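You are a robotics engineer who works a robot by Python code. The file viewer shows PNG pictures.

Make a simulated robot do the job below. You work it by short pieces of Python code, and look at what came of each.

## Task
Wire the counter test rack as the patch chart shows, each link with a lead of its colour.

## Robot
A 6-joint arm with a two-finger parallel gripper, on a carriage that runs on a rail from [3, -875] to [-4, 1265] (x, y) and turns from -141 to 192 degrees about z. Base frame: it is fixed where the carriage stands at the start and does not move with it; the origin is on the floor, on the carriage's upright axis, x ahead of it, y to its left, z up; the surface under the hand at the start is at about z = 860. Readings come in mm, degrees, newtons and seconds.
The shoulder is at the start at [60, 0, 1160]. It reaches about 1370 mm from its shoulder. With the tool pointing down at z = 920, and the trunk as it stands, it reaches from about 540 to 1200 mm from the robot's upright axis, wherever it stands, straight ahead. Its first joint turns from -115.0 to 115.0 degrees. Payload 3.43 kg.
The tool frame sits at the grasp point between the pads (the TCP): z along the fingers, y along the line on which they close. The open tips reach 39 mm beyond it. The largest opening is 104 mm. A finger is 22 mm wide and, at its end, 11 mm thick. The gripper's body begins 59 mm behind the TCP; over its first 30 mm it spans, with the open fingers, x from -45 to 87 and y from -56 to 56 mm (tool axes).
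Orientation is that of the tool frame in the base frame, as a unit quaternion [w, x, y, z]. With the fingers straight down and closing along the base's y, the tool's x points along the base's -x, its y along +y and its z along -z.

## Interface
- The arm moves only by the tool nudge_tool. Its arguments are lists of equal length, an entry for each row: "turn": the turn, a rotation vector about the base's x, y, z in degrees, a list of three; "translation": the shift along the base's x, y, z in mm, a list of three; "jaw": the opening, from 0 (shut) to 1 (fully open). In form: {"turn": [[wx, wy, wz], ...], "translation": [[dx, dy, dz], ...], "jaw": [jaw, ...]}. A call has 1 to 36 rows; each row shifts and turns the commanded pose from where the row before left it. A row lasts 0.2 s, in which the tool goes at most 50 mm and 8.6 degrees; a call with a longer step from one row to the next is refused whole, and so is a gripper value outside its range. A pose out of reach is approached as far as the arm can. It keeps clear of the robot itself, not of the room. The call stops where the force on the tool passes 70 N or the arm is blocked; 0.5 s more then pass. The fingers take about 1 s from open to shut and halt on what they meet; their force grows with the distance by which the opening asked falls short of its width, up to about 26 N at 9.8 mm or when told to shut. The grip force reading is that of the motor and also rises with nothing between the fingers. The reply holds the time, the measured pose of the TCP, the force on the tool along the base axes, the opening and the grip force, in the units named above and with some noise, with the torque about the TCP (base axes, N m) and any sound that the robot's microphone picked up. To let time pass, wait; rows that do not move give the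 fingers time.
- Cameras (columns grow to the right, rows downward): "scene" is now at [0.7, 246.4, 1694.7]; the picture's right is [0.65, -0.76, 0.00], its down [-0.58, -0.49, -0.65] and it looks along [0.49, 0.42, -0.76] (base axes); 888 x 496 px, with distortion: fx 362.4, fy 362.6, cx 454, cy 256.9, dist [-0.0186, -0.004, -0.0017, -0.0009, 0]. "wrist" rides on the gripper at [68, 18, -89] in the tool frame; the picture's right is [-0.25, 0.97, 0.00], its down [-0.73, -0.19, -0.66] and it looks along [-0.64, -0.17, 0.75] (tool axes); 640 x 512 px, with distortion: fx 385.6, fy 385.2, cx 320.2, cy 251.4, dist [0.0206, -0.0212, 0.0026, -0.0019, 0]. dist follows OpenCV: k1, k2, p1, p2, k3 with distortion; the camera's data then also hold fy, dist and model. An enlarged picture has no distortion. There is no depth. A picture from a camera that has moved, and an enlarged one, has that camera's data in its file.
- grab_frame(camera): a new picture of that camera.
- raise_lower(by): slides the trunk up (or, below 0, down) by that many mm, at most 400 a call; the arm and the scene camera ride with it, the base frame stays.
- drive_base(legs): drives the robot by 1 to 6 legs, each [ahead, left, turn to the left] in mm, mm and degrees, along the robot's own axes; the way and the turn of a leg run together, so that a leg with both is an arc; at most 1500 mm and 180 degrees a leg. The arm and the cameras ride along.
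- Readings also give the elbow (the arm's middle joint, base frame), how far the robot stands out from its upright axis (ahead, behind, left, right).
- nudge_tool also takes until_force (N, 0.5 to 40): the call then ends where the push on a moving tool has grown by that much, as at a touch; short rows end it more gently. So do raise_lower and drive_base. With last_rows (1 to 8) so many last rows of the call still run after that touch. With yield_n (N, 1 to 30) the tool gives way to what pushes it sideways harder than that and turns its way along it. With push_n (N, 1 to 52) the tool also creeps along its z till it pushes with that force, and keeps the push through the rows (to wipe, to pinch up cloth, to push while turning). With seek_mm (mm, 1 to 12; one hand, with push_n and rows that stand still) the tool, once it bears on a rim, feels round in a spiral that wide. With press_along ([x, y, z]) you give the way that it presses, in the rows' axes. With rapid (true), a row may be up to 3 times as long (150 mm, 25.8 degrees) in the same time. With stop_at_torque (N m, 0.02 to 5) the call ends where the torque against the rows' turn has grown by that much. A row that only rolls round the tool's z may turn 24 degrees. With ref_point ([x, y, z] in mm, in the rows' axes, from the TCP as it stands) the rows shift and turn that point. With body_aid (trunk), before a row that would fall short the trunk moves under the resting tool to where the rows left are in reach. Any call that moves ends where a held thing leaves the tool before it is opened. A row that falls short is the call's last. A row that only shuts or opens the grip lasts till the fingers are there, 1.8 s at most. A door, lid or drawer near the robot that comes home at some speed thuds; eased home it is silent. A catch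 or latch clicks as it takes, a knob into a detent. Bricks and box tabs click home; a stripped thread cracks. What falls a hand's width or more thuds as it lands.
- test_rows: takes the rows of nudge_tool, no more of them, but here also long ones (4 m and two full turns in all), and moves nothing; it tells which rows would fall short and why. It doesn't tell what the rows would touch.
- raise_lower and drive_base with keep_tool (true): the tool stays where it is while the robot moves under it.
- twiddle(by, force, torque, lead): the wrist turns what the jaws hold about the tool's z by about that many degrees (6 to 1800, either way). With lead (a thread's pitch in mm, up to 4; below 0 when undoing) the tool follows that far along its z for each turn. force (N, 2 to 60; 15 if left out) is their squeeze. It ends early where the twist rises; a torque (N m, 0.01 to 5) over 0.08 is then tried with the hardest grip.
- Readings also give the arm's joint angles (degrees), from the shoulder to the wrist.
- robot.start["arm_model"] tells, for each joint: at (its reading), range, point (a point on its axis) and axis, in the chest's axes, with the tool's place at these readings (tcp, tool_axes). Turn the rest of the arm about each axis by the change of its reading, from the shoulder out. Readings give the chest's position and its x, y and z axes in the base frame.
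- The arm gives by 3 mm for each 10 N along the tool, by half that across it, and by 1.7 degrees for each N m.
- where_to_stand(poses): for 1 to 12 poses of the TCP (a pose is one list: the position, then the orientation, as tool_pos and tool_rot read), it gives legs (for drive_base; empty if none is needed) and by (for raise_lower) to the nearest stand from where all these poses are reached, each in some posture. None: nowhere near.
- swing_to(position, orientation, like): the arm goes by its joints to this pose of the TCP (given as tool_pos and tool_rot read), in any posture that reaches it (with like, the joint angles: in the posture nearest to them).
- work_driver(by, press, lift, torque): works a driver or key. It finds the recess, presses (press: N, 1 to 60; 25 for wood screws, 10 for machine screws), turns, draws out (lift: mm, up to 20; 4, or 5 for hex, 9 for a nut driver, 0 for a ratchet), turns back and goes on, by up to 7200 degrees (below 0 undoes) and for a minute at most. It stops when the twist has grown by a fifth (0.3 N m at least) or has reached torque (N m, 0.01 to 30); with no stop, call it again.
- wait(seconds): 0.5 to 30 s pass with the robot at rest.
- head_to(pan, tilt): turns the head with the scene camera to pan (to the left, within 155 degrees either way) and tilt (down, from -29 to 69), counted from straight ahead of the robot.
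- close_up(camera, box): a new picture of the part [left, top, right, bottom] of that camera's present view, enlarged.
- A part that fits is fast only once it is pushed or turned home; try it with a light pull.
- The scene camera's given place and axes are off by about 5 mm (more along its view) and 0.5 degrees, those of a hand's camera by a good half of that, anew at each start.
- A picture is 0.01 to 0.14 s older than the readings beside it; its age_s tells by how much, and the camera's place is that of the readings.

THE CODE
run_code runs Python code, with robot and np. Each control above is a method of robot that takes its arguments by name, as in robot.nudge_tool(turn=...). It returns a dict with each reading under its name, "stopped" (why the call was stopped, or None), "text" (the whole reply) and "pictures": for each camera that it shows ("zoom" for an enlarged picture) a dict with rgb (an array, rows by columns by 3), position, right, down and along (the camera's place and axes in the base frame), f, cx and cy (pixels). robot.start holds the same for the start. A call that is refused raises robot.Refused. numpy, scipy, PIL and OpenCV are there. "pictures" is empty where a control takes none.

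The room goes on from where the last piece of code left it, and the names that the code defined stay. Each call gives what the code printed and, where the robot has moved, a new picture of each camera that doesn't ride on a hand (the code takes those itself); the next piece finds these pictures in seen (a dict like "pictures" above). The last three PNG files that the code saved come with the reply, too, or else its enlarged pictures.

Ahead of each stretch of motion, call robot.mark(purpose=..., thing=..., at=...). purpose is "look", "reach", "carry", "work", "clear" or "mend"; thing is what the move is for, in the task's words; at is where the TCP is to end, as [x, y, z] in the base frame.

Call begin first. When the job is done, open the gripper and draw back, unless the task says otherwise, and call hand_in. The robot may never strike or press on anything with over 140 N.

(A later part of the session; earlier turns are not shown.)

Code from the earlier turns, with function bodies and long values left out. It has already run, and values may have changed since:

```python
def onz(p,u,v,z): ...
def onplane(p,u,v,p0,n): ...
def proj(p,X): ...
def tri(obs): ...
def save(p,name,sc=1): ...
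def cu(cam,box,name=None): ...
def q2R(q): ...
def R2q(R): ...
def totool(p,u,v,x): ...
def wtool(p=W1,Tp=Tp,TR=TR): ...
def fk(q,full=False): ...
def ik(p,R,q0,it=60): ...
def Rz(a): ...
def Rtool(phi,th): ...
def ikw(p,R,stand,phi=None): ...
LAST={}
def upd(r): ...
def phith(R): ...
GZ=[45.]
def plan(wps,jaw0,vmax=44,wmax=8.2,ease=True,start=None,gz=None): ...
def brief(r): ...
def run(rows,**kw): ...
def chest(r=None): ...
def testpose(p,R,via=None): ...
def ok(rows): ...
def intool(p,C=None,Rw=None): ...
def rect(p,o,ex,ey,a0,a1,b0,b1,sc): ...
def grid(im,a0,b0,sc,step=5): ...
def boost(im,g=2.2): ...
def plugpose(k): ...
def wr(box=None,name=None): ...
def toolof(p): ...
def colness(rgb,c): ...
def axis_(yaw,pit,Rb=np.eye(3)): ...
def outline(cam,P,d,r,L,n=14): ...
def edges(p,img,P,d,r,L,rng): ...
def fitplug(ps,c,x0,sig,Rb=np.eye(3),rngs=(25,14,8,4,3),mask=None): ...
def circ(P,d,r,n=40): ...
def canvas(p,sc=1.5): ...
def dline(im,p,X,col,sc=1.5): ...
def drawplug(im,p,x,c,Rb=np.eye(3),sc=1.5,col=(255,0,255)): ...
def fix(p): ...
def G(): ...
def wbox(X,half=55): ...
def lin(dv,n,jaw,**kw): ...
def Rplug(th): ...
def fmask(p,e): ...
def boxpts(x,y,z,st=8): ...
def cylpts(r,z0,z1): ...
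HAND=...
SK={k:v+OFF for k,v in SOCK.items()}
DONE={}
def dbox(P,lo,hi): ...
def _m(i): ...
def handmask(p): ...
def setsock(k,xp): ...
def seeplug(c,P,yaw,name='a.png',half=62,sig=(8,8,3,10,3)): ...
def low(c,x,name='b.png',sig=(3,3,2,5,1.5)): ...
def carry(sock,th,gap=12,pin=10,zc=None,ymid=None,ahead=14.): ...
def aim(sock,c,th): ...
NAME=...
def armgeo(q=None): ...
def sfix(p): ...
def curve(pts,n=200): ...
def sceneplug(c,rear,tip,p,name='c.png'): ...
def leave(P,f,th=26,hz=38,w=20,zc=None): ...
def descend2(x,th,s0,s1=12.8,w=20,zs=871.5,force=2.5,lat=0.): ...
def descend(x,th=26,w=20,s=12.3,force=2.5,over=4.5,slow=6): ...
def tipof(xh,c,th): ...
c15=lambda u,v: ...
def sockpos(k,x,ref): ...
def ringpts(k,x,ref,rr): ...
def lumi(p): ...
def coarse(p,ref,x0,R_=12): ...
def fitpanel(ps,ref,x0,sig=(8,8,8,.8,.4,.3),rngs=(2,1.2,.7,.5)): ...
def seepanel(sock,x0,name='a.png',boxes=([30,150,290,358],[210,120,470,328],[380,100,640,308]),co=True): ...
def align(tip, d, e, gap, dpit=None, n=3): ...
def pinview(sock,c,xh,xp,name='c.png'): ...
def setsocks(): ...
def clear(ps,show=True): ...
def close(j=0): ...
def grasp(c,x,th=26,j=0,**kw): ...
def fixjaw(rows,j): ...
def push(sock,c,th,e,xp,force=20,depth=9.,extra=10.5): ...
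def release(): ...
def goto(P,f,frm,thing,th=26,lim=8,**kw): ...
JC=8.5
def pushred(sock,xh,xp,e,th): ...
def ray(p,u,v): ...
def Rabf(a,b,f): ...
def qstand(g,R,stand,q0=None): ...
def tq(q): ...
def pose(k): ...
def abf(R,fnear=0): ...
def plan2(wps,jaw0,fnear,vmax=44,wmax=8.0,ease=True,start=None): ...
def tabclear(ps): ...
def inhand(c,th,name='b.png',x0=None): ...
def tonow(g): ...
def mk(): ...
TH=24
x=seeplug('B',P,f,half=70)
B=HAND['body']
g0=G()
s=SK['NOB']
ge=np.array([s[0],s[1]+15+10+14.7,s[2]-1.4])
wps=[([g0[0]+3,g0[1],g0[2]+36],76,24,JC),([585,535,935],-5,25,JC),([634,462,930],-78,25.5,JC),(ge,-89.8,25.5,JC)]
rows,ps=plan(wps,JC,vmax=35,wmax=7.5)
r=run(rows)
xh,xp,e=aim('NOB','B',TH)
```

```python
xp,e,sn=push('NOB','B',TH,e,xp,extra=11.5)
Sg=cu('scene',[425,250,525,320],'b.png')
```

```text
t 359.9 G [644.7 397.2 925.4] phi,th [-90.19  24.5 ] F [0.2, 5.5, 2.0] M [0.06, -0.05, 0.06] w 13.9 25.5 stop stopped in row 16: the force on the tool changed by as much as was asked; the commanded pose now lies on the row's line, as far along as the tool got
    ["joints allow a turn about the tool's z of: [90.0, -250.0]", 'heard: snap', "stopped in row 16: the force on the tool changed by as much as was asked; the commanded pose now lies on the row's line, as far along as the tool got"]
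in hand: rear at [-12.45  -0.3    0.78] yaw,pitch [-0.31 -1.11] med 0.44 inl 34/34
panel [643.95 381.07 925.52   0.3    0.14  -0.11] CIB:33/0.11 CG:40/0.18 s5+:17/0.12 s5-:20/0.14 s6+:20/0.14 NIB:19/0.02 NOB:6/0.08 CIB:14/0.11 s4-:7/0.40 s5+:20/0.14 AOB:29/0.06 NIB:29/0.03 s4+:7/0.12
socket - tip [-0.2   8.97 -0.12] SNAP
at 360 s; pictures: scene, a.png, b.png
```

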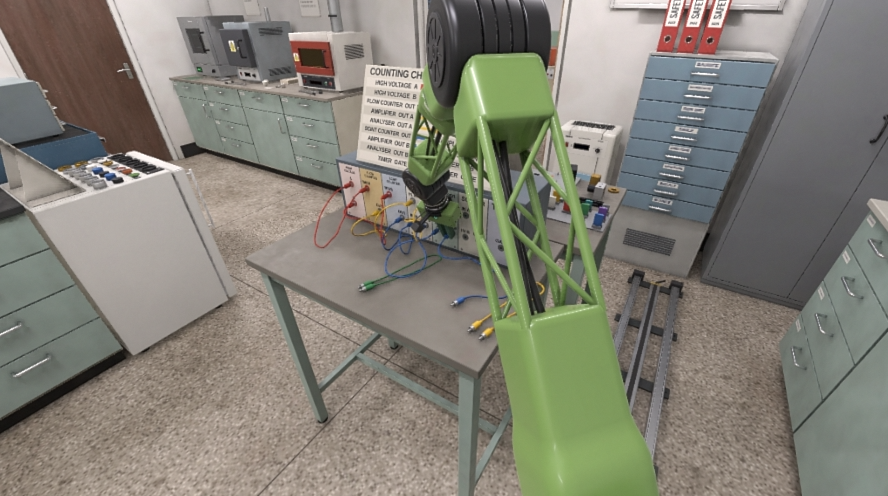

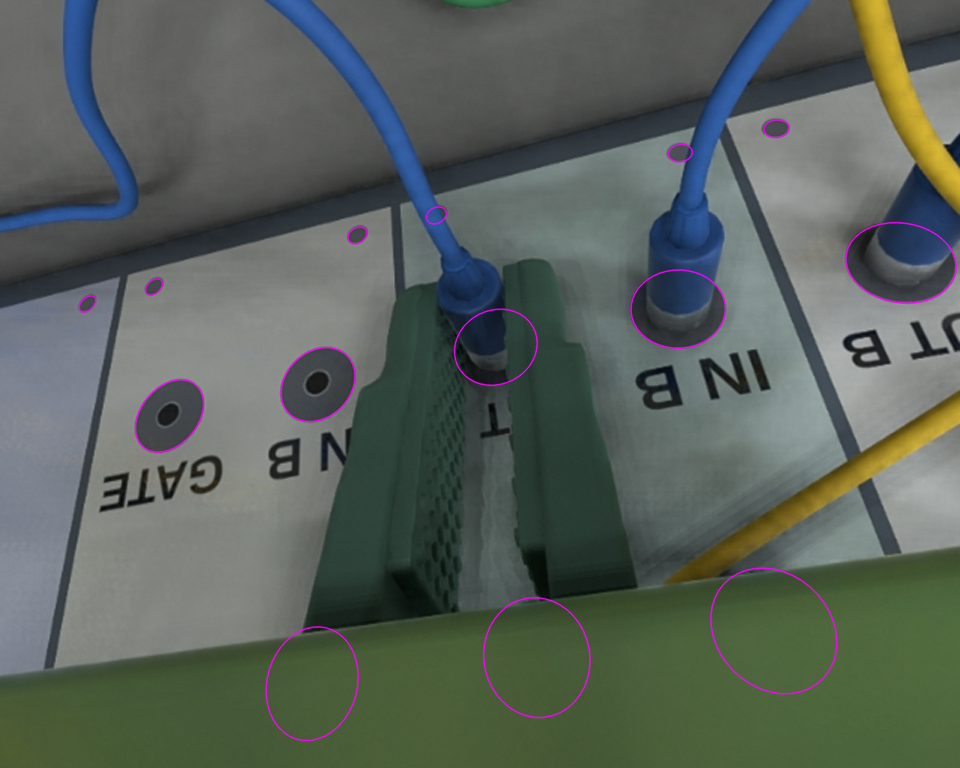

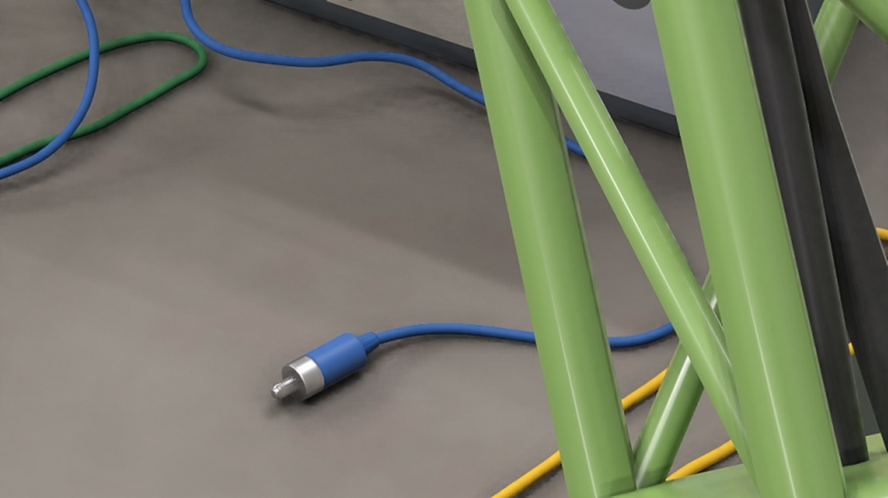

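```python
P,f=sceneplug('B',(356,346),(274,394),Sg)
goto(P-[0,3,0],f,'NOB','other plug of the third blue lead',th=24,lim=6)
DONE['NOB']='B'
x=seeplug('B',P-[0,3,0],f,half=70)
```

```text
scene plug [498.  568.8 870. ] 73.1 38.4
clear [(31.2, 'fing-plug NIA', 0), (48.1, 'fing-rack', 0), (51.6, 'box-rack', 0), (57.7, 'body-rack', 0)] of 21 q [   5.   31.    0.  114.   25.   52. -143.]
t 360.8 G [644.7 397.6 925.4] phi,th [-90.16  24.5 ] F [-0.3, -0.1, -0.5] M [0.0, -0.03, 0.05] w 25.5 0.1 stop None
    ['mean force: [-0.09, 0.48, -0.05]', "joints allow a turn about the tool's z of: [90.0, -250.0]"]
t 366.1 G [501.2 576.7 906.9] phi,th [73.14 24.64] F [0.8, -0.1, 0.1] M [0.02, 0.03, -0.02] w 19.9 0.0 stop None
    ["joints allow a turn about the tool's z of: [310.0, -20.0]"]
plug [498.02 566.25 869.04  70.86  -0.8 ] med 0.23 inl 70/70
at 366 s; pictures: scene, a.png
```

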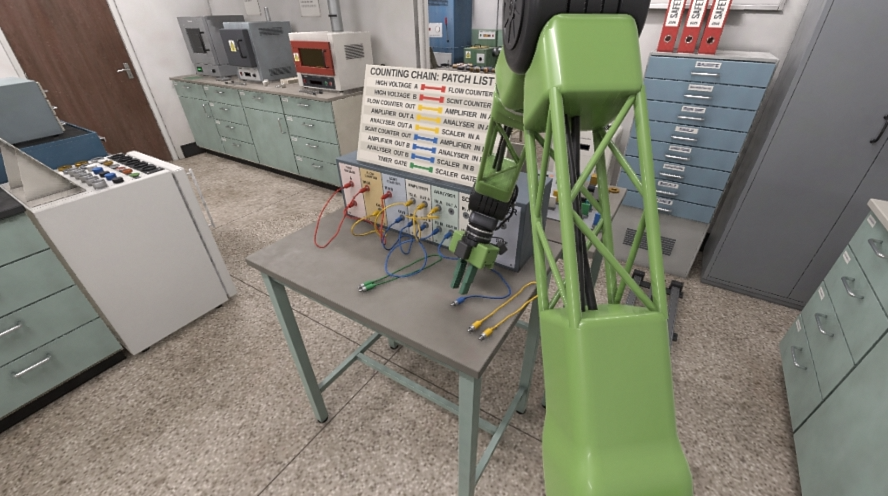

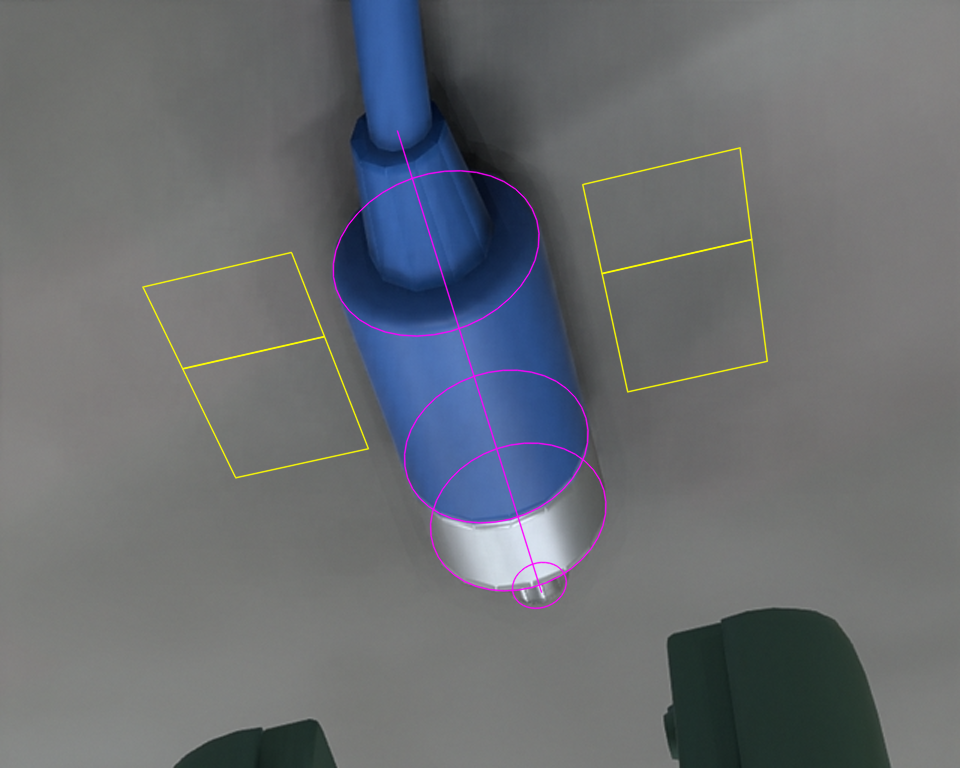

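```python
xh=grasp('B',x,TH,j=JC,s=13,over=5.5)
def carry2(sock,mid,th2,gap=14,zc=940,dx=0,ymid3=470):
    g0=G();f0,_=phith(LAST['R']);s=SK[sock];rel=Rplug(TH).T@(xh[:3]-[0,0,GZ[0]])
    ge=np.array([s[0],s[1]+gap+10+27.55+rel[0],s[2]-rel[2]+.3])
    wps=[([g0[0]+.08*(mid[0]-g0[0]),g0[1],g0[2]+36],f0-7,TH,JC),(mid,-5,th2,JC),([s[0]+dx,ymid3,zc],-78,th2,JC),(ge,-89.7,th2,JC)]
    return plan(wps,JC,vmax=35,wmax=7.5)
rows,ps=carry2('CIB',[575,560,938],24+max(0,-xh[4]),zc=936);assert clear(ps)>8;ok(rows)
robot.mark(purpose='carry',thing='blue lead plug to '+NAME['CIB'],at=[float(v) for v in ps[-1][0]])
r=run(rows);assert not r['stopped']
xh,xp,e=aim('CIB','B',TH)
```

```text
clear [(56.6, 'wrist-rack', 5), (61.5, 'cam-table', 7), (62.9, 'cam-rack', 0), (66.3, 'body-table', 7)] of 8 q [   5.   33.    0.  116.   28.   47. -144.]
t 369.4 G [503.2 578.8 869. ] phi,th [70.84 24.02] F [0.2, 0.3, 0.8] M [0.0, -0.01, 0.01] w 19.9 0.0 stop stopped in row 14: the force on the tool changed by as much as was asked; the commanded pose now lies on the row's line, as far along as the tool got
    ["joints allow a turn about the tool's z of: [310.0, -20.0]", "stopped in row 14: the force on the tool changed by as much as was asked; the commanded pose now lies on the row's line, as far along as the tool got"]
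plug [497.54 565.7  869.42  70.51  -1.17] rel [-14.28   1.04   0.41] med 0.25 inl 62/62
t 370.4 G [503.4 576.6 868.6] phi,th [70.86 24.09] F [0.1, -0.1, 2.7] M [0.06, -0.02, 0.01] w 13.6 12.4 stop None
    ["joints allow a turn about the tool's z of: [310.0, -20.0]"]
in hand: rear at [-13.2   -0.26   0.69] yaw,pitch [-0.3  -0.34] med 0.32 inl 43/43
clear [(15.9, 'fing-plug NOB', 23), (26.8, 'fing-rack', 23), (29.6, 'box-rack', 23), (32.8, 'body-plug NIA', 23)] of 24 q [ -4.  34.   0. 105. -38.  30.  78.]
t 375.9 G [594.3 420.  922.5] phi,th [-89.63  24.42] F [0.4, -0.4, 0.4] M [-0.02, -0.01, -0.03] w 14.1 12.9 stop None
    ["joints allow a turn about the tool's z of: [90.0, -250.0]"]
in hand: rear at [-13.08  -0.38   0.41] yaw,pitch [-0.28 -1.22] med 0.46 inl 39/39
panel [597.24 380.34 926.72   0.2    0.29  -0.02] TG:40/0.06 s5-:20/0.15 s6+:20/0.14 s6-:20/0.27 NOB:16/0.08 CIB:11/0.14 s4-:20/0.25 s5+:9/0.29 s5-:20/0.15 NIB:30/0.08 NOB:29/0.05 s3-:9/0.21 s4+:20/0.20 s4-:20/0.26
socket - tip [  3.35 -15.2    4.48] dir [ 0.002 -1.    -0.014]
at 376 s; pictures: scene, b.png, a.png
```

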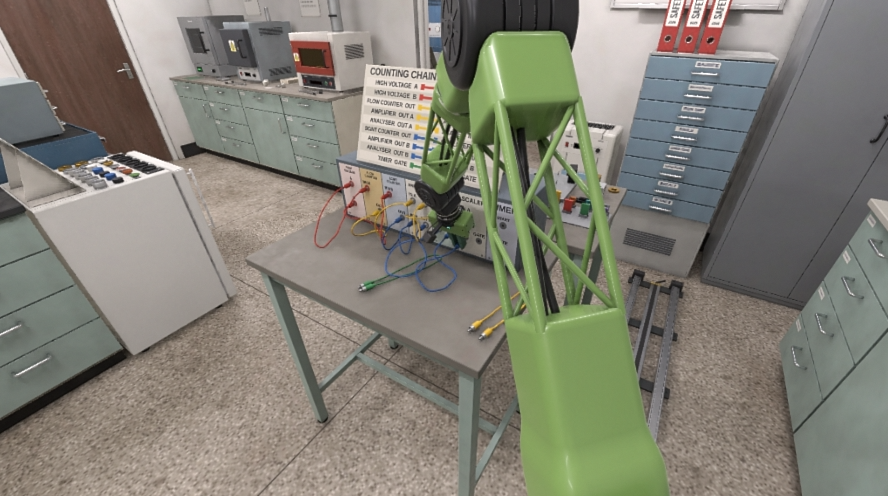

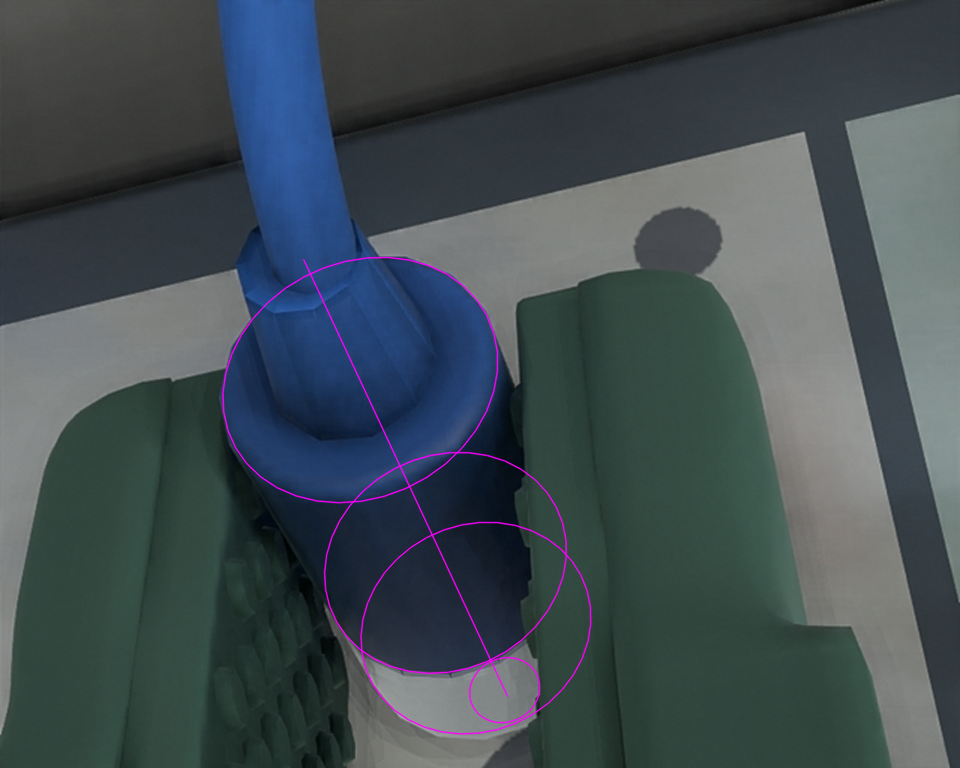

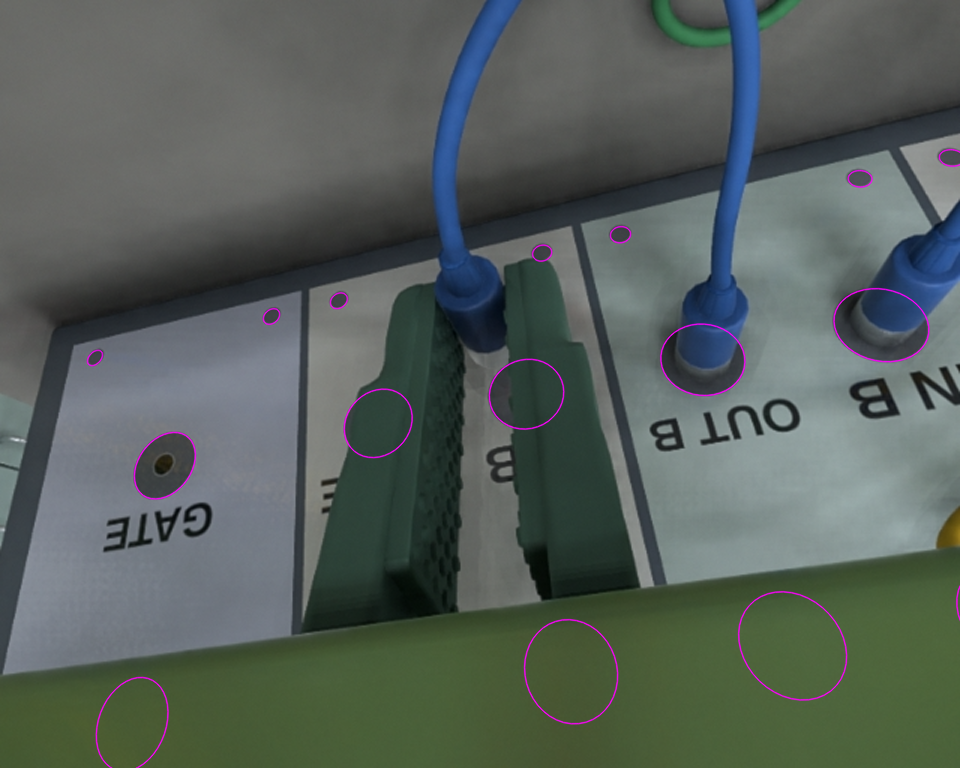

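```python
xp,e,sn=push('CIB','B',TH,e,xp,extra=11.5)
Sg=cu('scene',[345,240,475,310],'b.png')
```

```text
t 378.5 G [598.1 404.8 929.2] phi,th [-89.58  23.83] F [-1.1, 7.3, 0.8] M [0.12, 0.04, -0.04] w 13.8 25.4 stop stopped in row 10: the force on the tool changed by as much as was asked; the commanded pose now lies on the row's line, as far along as the tool got
    ["joints allow a turn about the tool's z of: [90.0, -250.0]", "stopped in row 10: the force on the tool changed by as much as was asked; the commanded pose now lies on the row's line, as far along as the tool got"]
in hand: rear at [-12.91  -0.35   0.1 ] yaw,pitch [-0.32 -0.37] med 0.39 inl 33/34
panel [595.96 379.98 925.12   0.15   0.16  -0.15] CG:27/0.13 TG:40/0.16 s5-:20/0.17 s6+:20/0.17 s6-:16/0.33 NOB:20/0.08 CIB:6/0.15 CG:16/0.09 s4-:13/0.08 s5+:20/0.21 NIB:30/0.09 NOB:30/0.07 s4-:20/0.27
socket - tip [-1.74 -0.17 -3.84] no snap
at 379 s; pictures: scene, a.png, b.png
```

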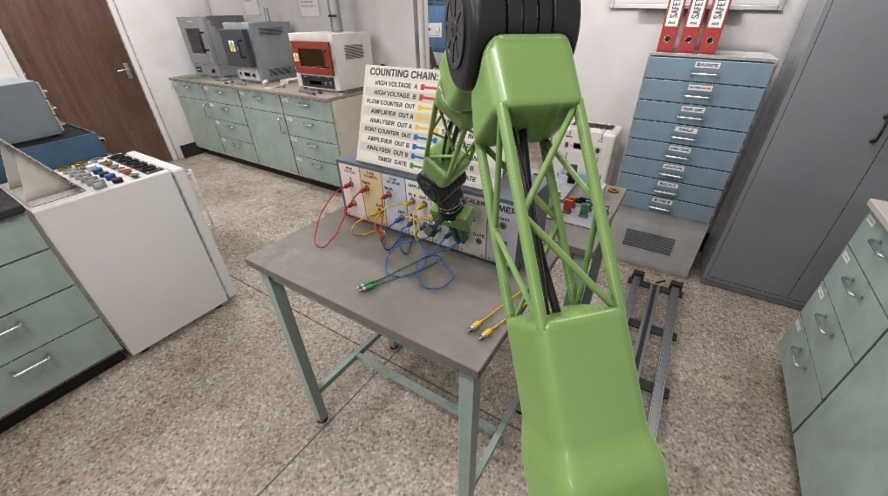

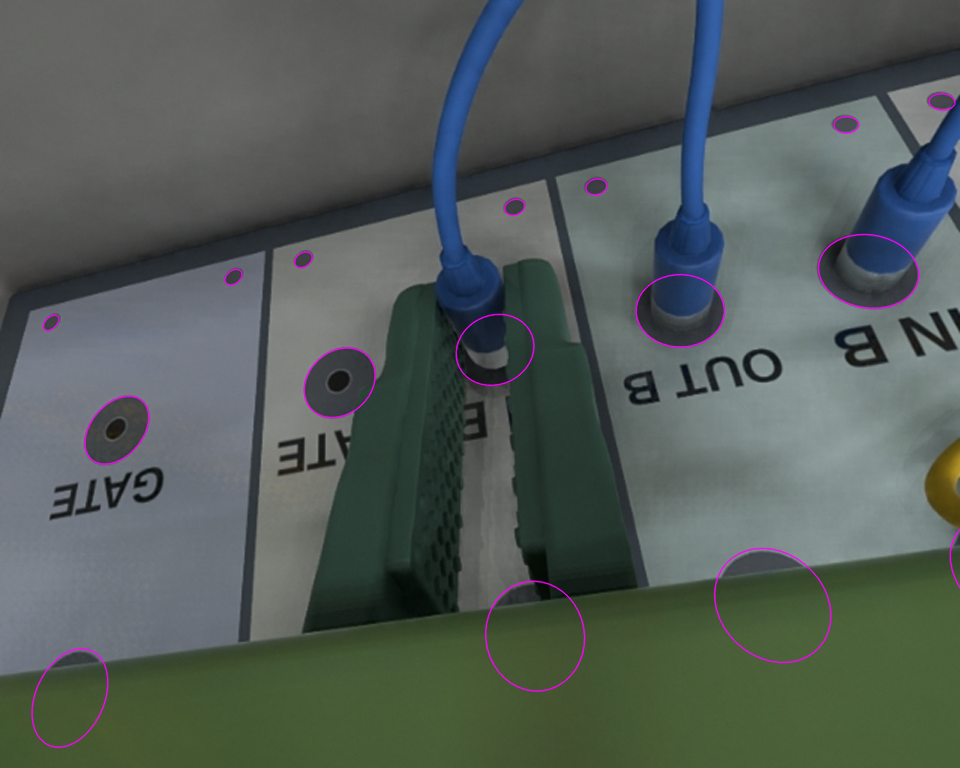

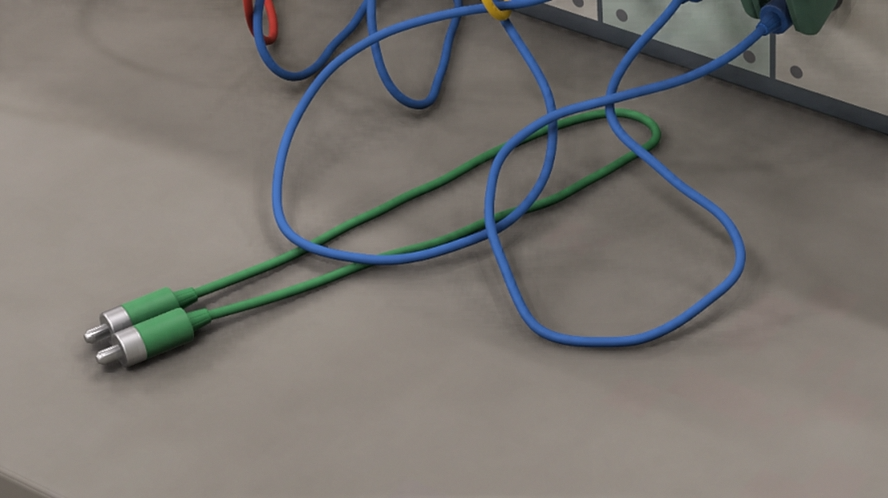

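```python
robot.mark(purpose='mend',thing='blue lead plug to '+NAME['CIB'],at=[float(v) for v in LAST['p']+[e[0],4,e[2]]])
r=run(dict(turn=[[0,0,0]]*2,translation=[[float(e[0]*.3),4.5,float(e[2]*.3)],[float(e[0]*.7),1,float(e[2]*.7)]],jaw=[0,0]))
xh,xp,e=aim('CIB','B',TH)
```

```text
t 379.9 G [599.3 409.2 926.8] phi,th [-89.65  24.5 ] F [-0.7, -0.6, -0.1] M [0.03, 0.0, -0.02] w 13.8 25.7 stop None
    ["joints allow a turn about the tool's z of: [90.0, -250.0]"]
in hand: rear at [-12.94  -0.35   0.14] yaw,pitch [-0.32 -0.39] med 0.40 inl 34/35
panel [597.19 380.27 926.49   0.17   0.27  -0.03] CG:23/0.08 TG:40/0.10 s5-:20/0.16 s6+:20/0.13 s6-:20/0.25 NOB:21/0.06 CIB:7/0.15 CG:16/0.07 s4-:20/0.24 s5+:20/0.21 s5-:5/0.39 NIB:29/0.13 NOB:31/0.06 s4-:20/0.26
socket - tip [-1.67 -4.31 -0.38] dir [ 0.001 -1.     0.002]
at 380 s; pictures: scene, b.png, a.png
```

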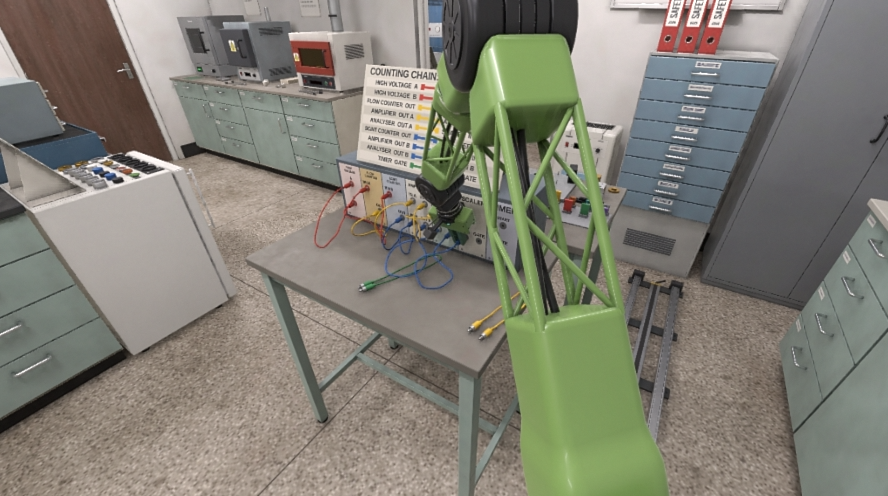

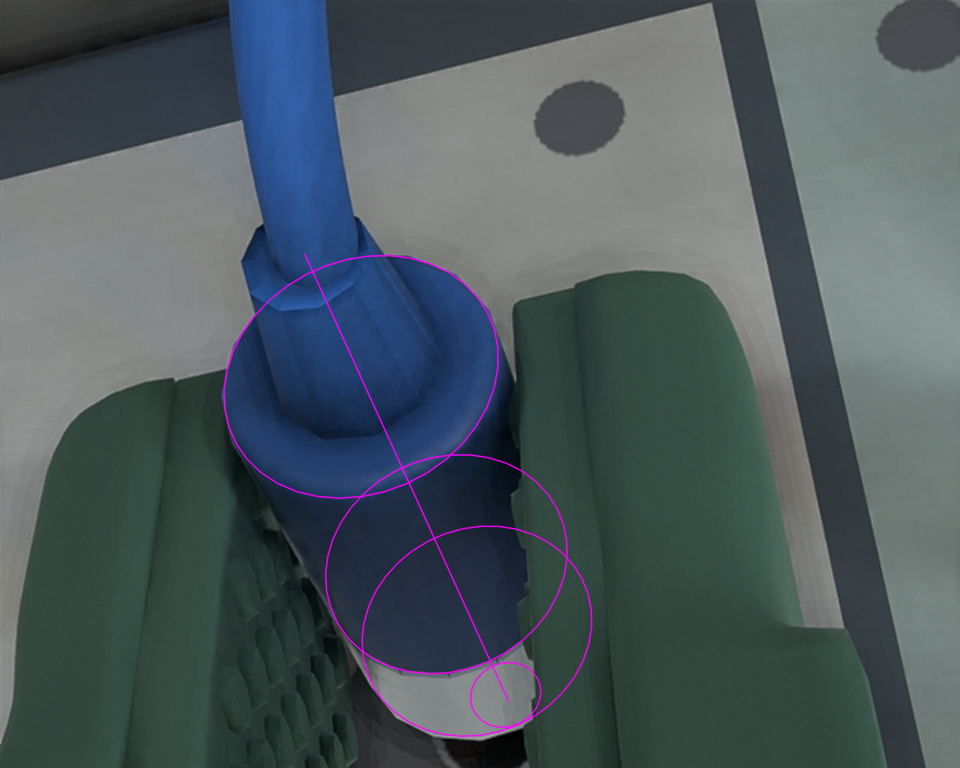

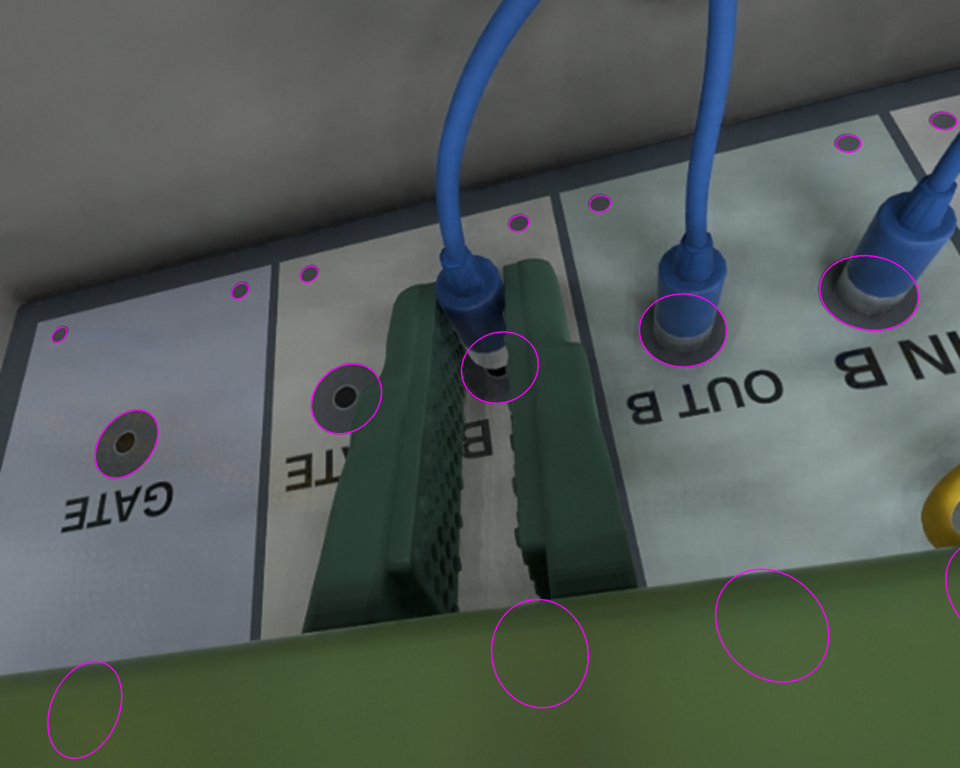

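```python
xp,e,sn=push('CIB','B',TH,e,xp,extra=11.5)
Sg=cu('scene',[345,240,475,310],'b.png')
```

```text
t 383.6 G [596.1 396.  927.1] phi,th [-89.62  23.67] F [-1.4, 6.7, 1.9] M [0.12, 0.0, 0.02] w 14.2 26.1 stop stopped in row 16: the force on the tool changed by as much as was asked; the commanded pose now lies on the row's line, as far along as the tool got
    ["joints allow a turn about the tool's z of: [90.0, -240.0]", 'heard: snap', "stopped in row 16: the force on the tool changed by as much as was asked; the commanded pose now lies on the row's line, as far along as the tool got"]
in hand: rear at [-13.08  -0.26  -0.18] yaw,pitch [-0.32  1.52] med 0.45 inl 38/40
panel [595.69 380.56 927.37   0.15   0.26  -0.09] CG:30/0.13 TG:40/0.23 s5-:20/0.18 s6+:20/0.20 NOB:17/0.09 CIB:6/0.19 CG:15/0.07 s5+:20/0.18 NIB:29/0.07 NOB:30/0.06 s4-:20/0.22
socket - tip [-0.12  8.99 -0.37] SNAP
at 384 s; pictures: scene, a.png, b.png
```

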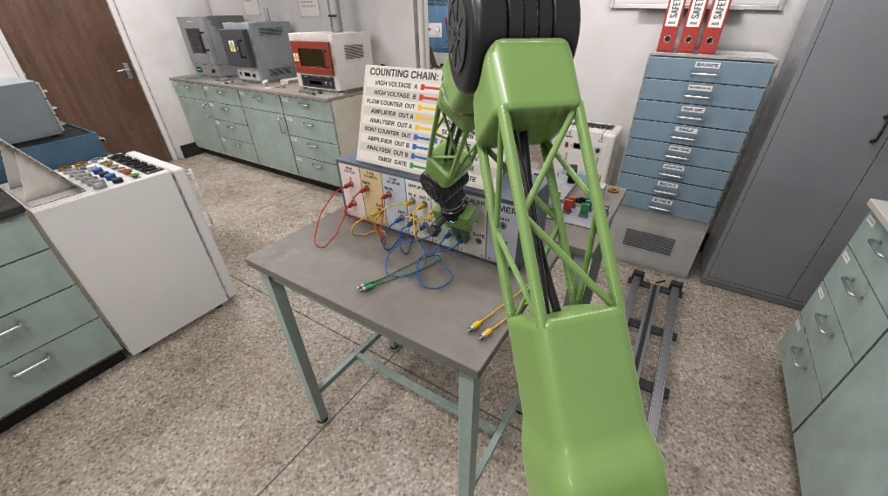

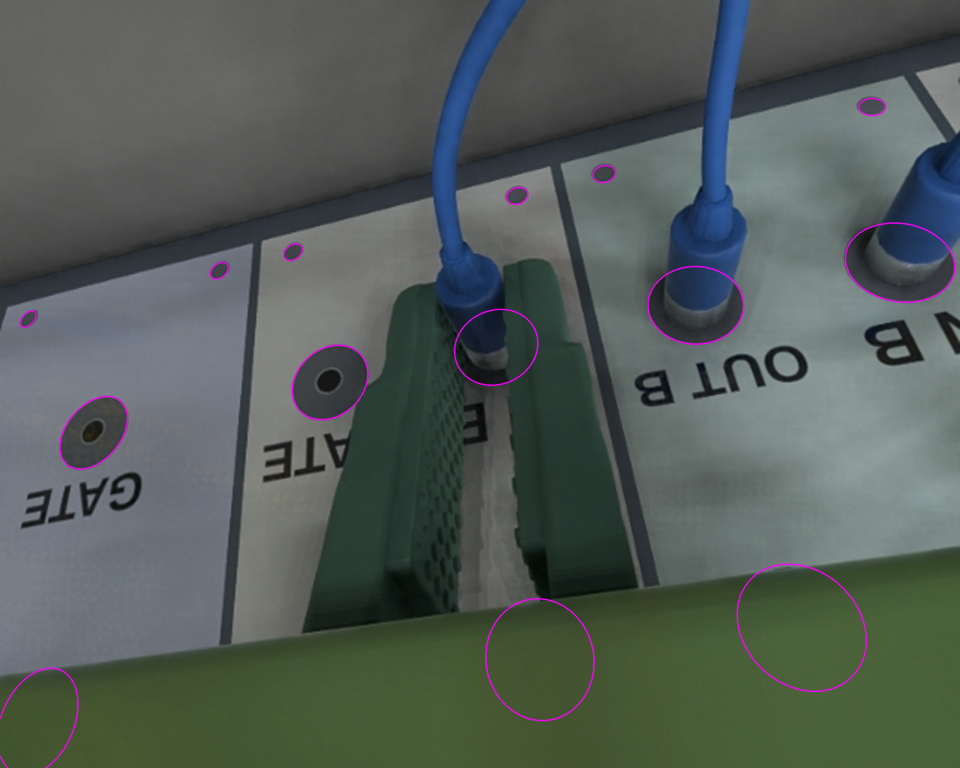

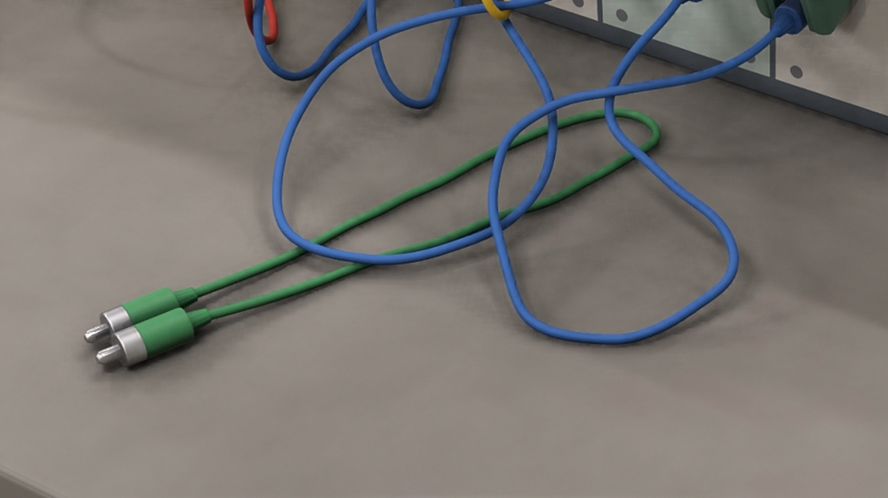

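```python
Sz=cu('scene',[352,262,412,298],'a.png');Sf=sfix(Sg)
PGa=sceneplug('G',(170,299),(86,337),Sg);PGb=sceneplug('G',(186,322),(98,359),Sg)
P,f=PGb;Rr=Rz(f).T
for nm,pts in (('Ga cord',[(198,293),(230,280),(260,268),(290,256),(340,228),(400,199)]),('Gb cord',[(212,315),(250,304),(290,292),(320,282),(350,270),(420,246)]),('blue1',[(278,200),(288,232),(320,251),(370,260),(420,256),(480,236)]),('blue3',[(494,200),(505,280),(540,330),(610,340),(690,310),(733,260),(690,195)])):
    print(nm,[tuple((Rr@(onz(Sf,*q,865.5)-P))[:2].round(1)) for q in pts])
print([onz(Sf,*q,866).round() for q in [(505,280),(540,330),(610,340),(690,310),(733,260),(690,195),(657,130)]])
print(Rr@(PGa[0]-P))
```

```text
scene plug [742.3 641.8 870. ] 72.3 36.3
scene plug [727.1 649.3 870. ] 69.4 36.7
Ga cord [(np.float64(-14.4), np.float64(-19.2)), (np.float64(-28.4), np.float64(-19.0)), (np.float64(-41.6), np.float64(-18.8)), (np.float64(-55.0), np.float64(-18.5)), (np.float64(-80.6), np.float64(-22.9)), (np.float64(-110.6), np.float64(-25.4))]
Gb cord [(np.float64(-12.2), np.float64(-3.2)), (np.float64(-27.3), np.float64(-0.4)), (np.float64(-43.5), np.float64(2.4)), (np.float64(-56.1), np.float64(3.9)), (np.float64(-69.5), np.float64(4.4)), (np.float64(-100.1), np.float64(7.7))]
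blue1 [(np.float64(-70.0), np.float64(-55.8)), (np.float64(-62.4), np.float64(-33.4)), (np.float64(-66.3), np.float64(-14.1)), (np.float64(-79.2), np.float64(3.5)), (np.float64(-96.5), np.float64(13.5)), (np.float64(-123.0), np.float64(16.8))]
blue3 [(np.float64(-141.2), np.float64(-0.9)), (np.float64(-115.0), np.float64(47.7)), (np.float64(-108.4), np.float64(82.6)), (np.float64(-126.3), np.float64(104.2)), (np.float64(-161.8), np.float64(108.1)), (np.float64(-194.8), np.float64(92.6)), (np.float64(-207.9), np.float64(45.9))]
[array([642., 559., 866.]), array([611., 578., 866.]), array([585., 568., 866.]), array([569., 537., 866.]), array([571., 500., 866.]), array([610., 472., 866.]), array([649., 438., 866.])]
[ -1.696 -16.856   0.   ]
at 384 s; pictures: a.png
```

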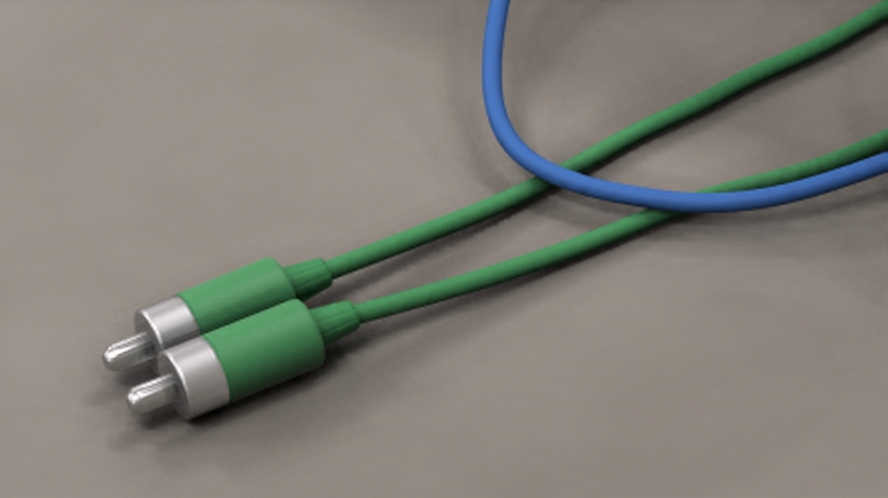

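```python
Pg=PGb[0]-[0,2.5,0];fg=70.
goto(Pg-32.6*axis_(fg,0),fg,'CIB','plug of the green lead',th=24,lim=6,w=12)
DONE['CIB']='B'
p=fix(wr([180,10,440,218],'b.png'))
x=seeplug('G',Pg,fg,half=70,sig=(5,5,2,6,2))
```

```text
clear [(46.9, 'fing-rack', 0), (49.1, 'box-rack', 0), (55.0, 'body-rack', 0), (57.7, 'fing-plug NOB', 0)] of 20 q [  -9.   38.    0.   98.   28.   55. -126.]
t 385.4 G [595.5 395.3 925.1] phi,th [-89.71  24.24] F [0.2, 0.7, 0.3] M [-0.01, 0.0, 0.01] w 26.2 0.1 stop None
    ['mean force: [0.07, -0.11, -0.24]', "joints allow a turn about the tool's z of: [90.0, -240.0]"]
t 390.3 G [724.4 628.6 908.1] phi,th [70.07 23.97] F [0.7, 0.0, 0.1] M [0.0, 0.05, 0.0] w 11.8 0.1 stop None
    ["joints allow a turn about the tool's z of: [290.0, -40.0]"]
plug [729.41 645.43 870.13  67.82  -0.43] med 0.05 inl 50/50
at 390 s; pictures: scene, b.png, a.png
```

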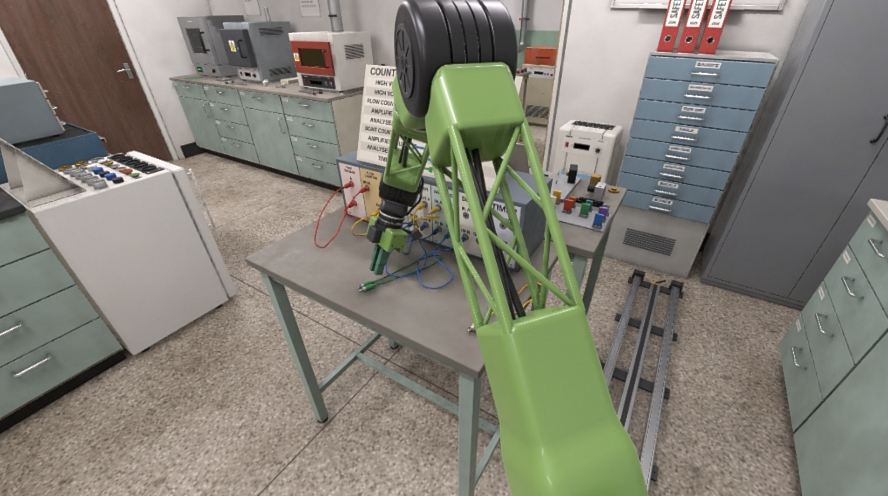

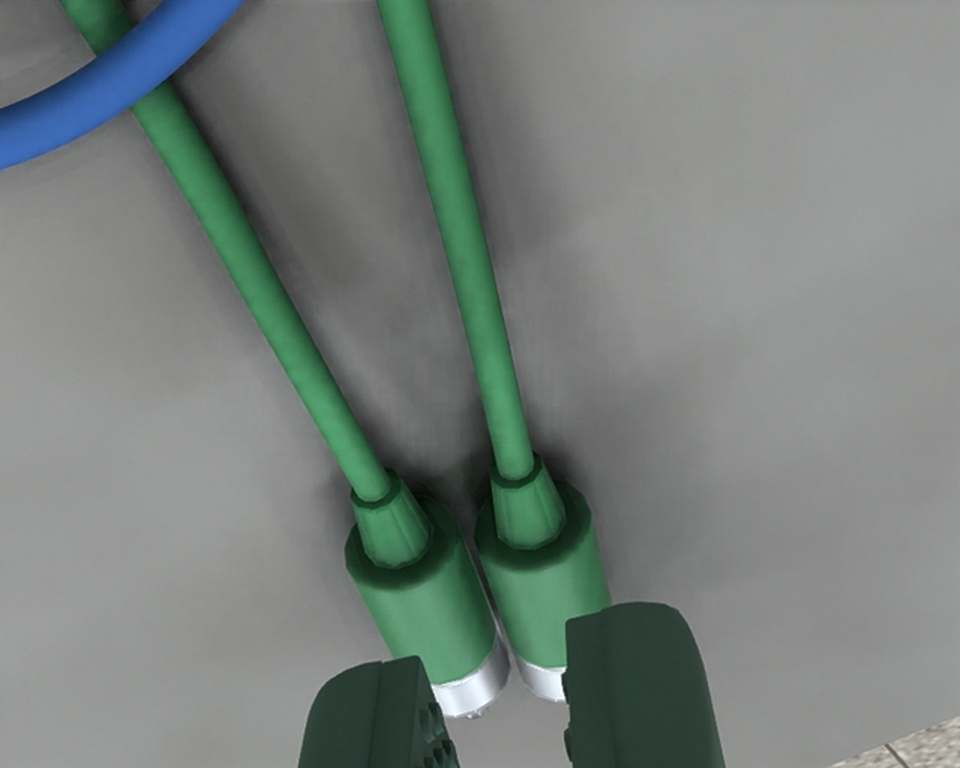

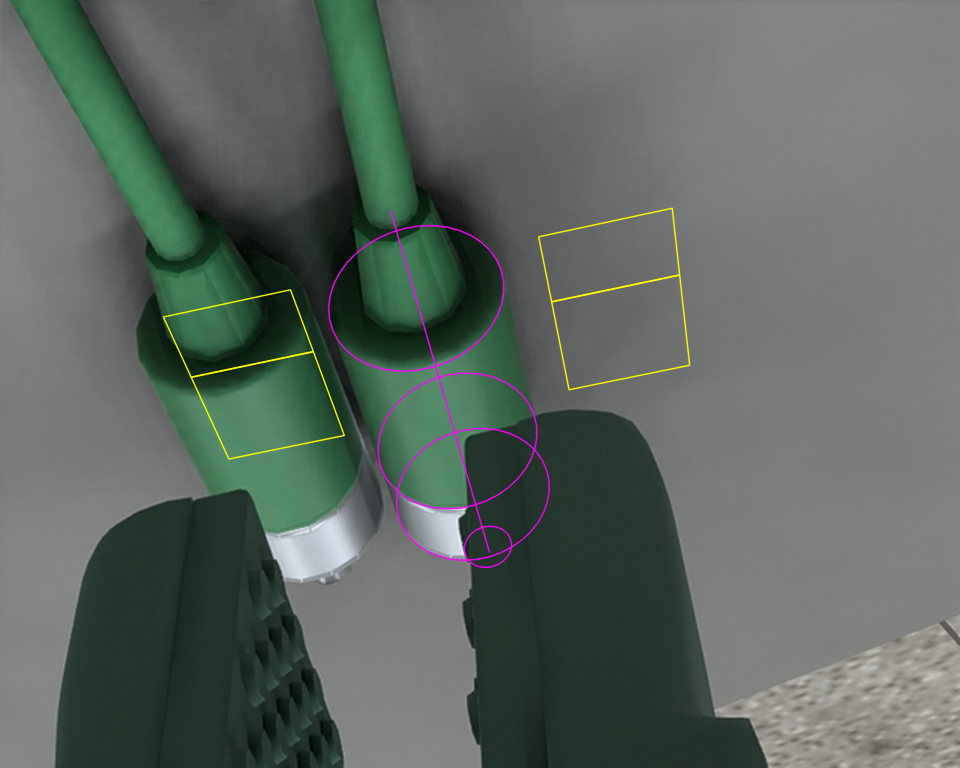

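```python
Rr=Rz(70).T
zs=[870,869.6,868.7,867.5,866.5]
cb=np.array([Rr@(onz(p,*c15(*q),z_)-x[:3]) for q,z_ in zip([(515,465),(497,390),(470,280),(440,150),(405,0)],zs)])
ca=np.array([Rr@(onz(p,*c15(*q),z_)-x[:3]) for q,z_ in zip([(372,485),(325,405),(260,300),(200,190),(150,100)],zs)])
print(cb.round(1),ca.round(1),Rr@(G()-x[:3]))
for s_ in(-15,-20,-25,-30,-35): print(s_,np.interp(-s_,-cb[:,0],cb[:,1]).round(1),np.interp(-s_,-ca[:,0],ca[:,1]).round(1))
```

```text
[[-10.1   0.4  -0.1]
 [-20.8   1.1  -0.5]
 [-34.    1.9  -1.4]
 [-46.8   2.8  -2.6]
 [-59.3   3.7  -3.6]] [[-12.4 -15.   -0.1]
 [-24.6 -15.9  -0.5]
 [-38.  -17.3  -1.4]
 [-49.5 -18.   -2.6]
 [-57.6 -18.7  -3.6]] [-17.527  -1.081  37.97 ]
-15 0.8 -15.2
-20 1.1 -15.6
-25 1.4 -15.9
-30 1.7 -16.5
-35 2.0 -17.0
at 390 s; pictures: none, as the robot has not moved
```

```python
def gp(s_,l,z_): 
    g=x[:3]+Rr.T@np.array([s_,l,0]);g[2]=z_;return g
rows,ps=plan([(gp(-22,3.7,886),70,24,12),(gp(-22,3.7,870),70,24,12)],12,vmax=4.5,wmax=2,ease=False)
assert clear(ps)>6;ok(rows)
robot.mark(purpose='reach',thing='plug of the green lead, to part it from its twin',at=[float(v) for v in ps[-1][0]])
r=run(rows,until_force=2.5)
print(Rr@(G()-x[:3]))
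p=fix(wr([200,80,440,272],'b.png'))
```

```text
clear [(61.8, 'cam-table', 8), (66.6, 'body-table', 8), (78.3, 'cam-plug NOB', 8), (82.0, 'cam-plug NIB', 8)] of 9 q [  -9.   40.    0.   99.   30.   52. -128.]
t 392.5 G [713.8 625.  869.4] phi,th [69.98 23.99] F [0.6, -0.1, 0.2] M [0.0, -0.02, 0.04] w 11.8 0.1 stop None
    ["joints allow a turn about the tool's z of: [300.0, -40.0]"]
[-24.531   7.642  -0.728]
at 393 s; pictures: scene, b.png
```

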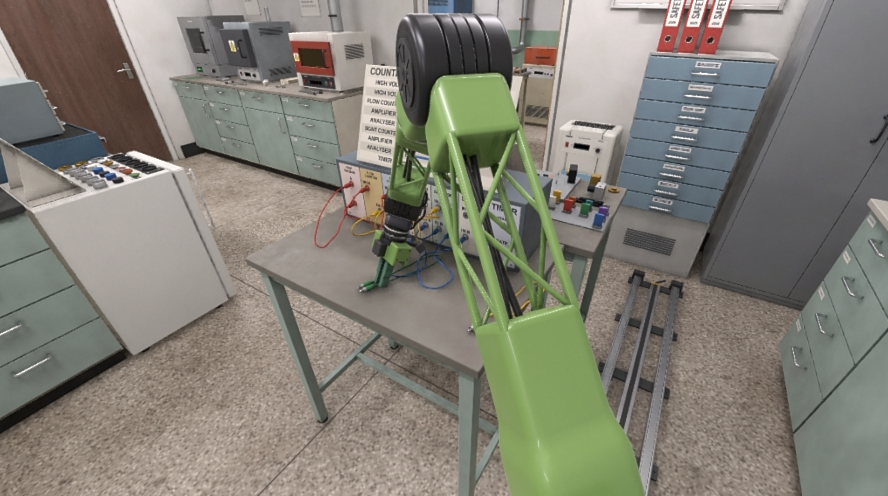

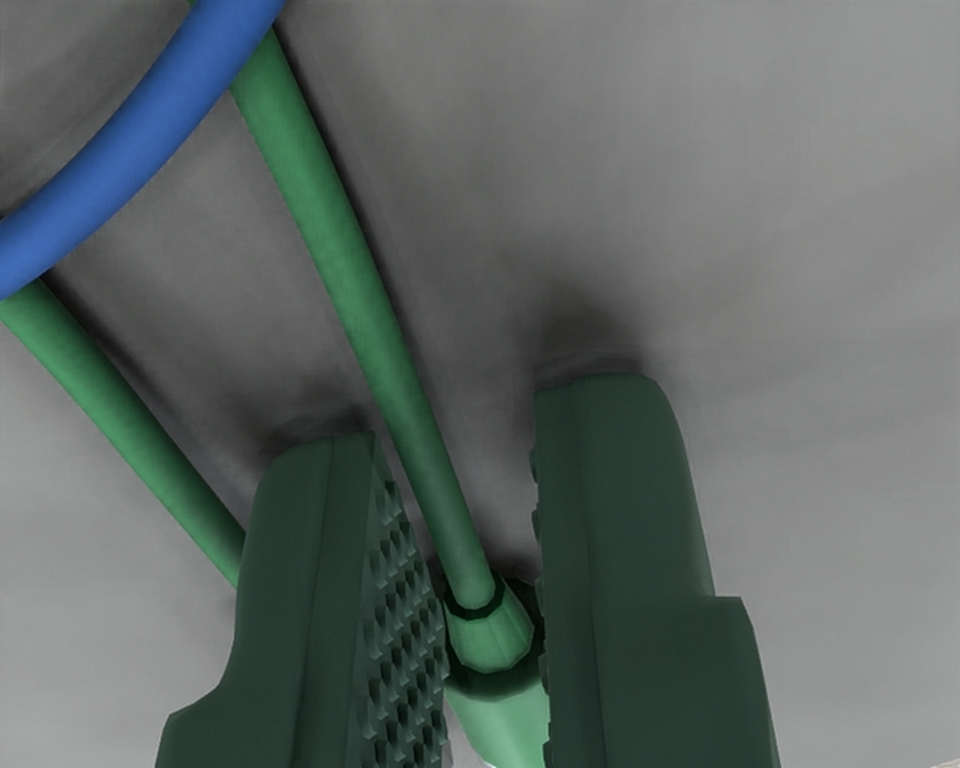

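```python
g0=G();d=axis_(70,0);n=np.array([-d[1],d[0],0])
rows,ps=plan([(g0+7*d+6*n+[0,0,.3],70,24,9),(g0+9*d+24*n+[0,0,.3],70,24,9)],12,vmax=4.5,wmax=2,ease=False)
robot.mark(purpose='mend',thing='part the touching plugs of the green lead',at=[float(v) for v in ps[-1][0]])
r=run(rows,until_force=4)
p=fix(wr([170,110,470,350],'b.png'));Sz=cu('scene',[345,262,415,302],'a.png')
```

```text
t 395.0 G [694.1 640.9 870.1] phi,th [69.95 23.87] F [0.1, 0.1, -0.5] M [0.03, -0.01, -0.02] w 8.5 0.1 stop None
    ["joints allow a turn about the tool's z of: [300.0, -40.0]"]
at 395 s; pictures: scene, b.png, a.png
```

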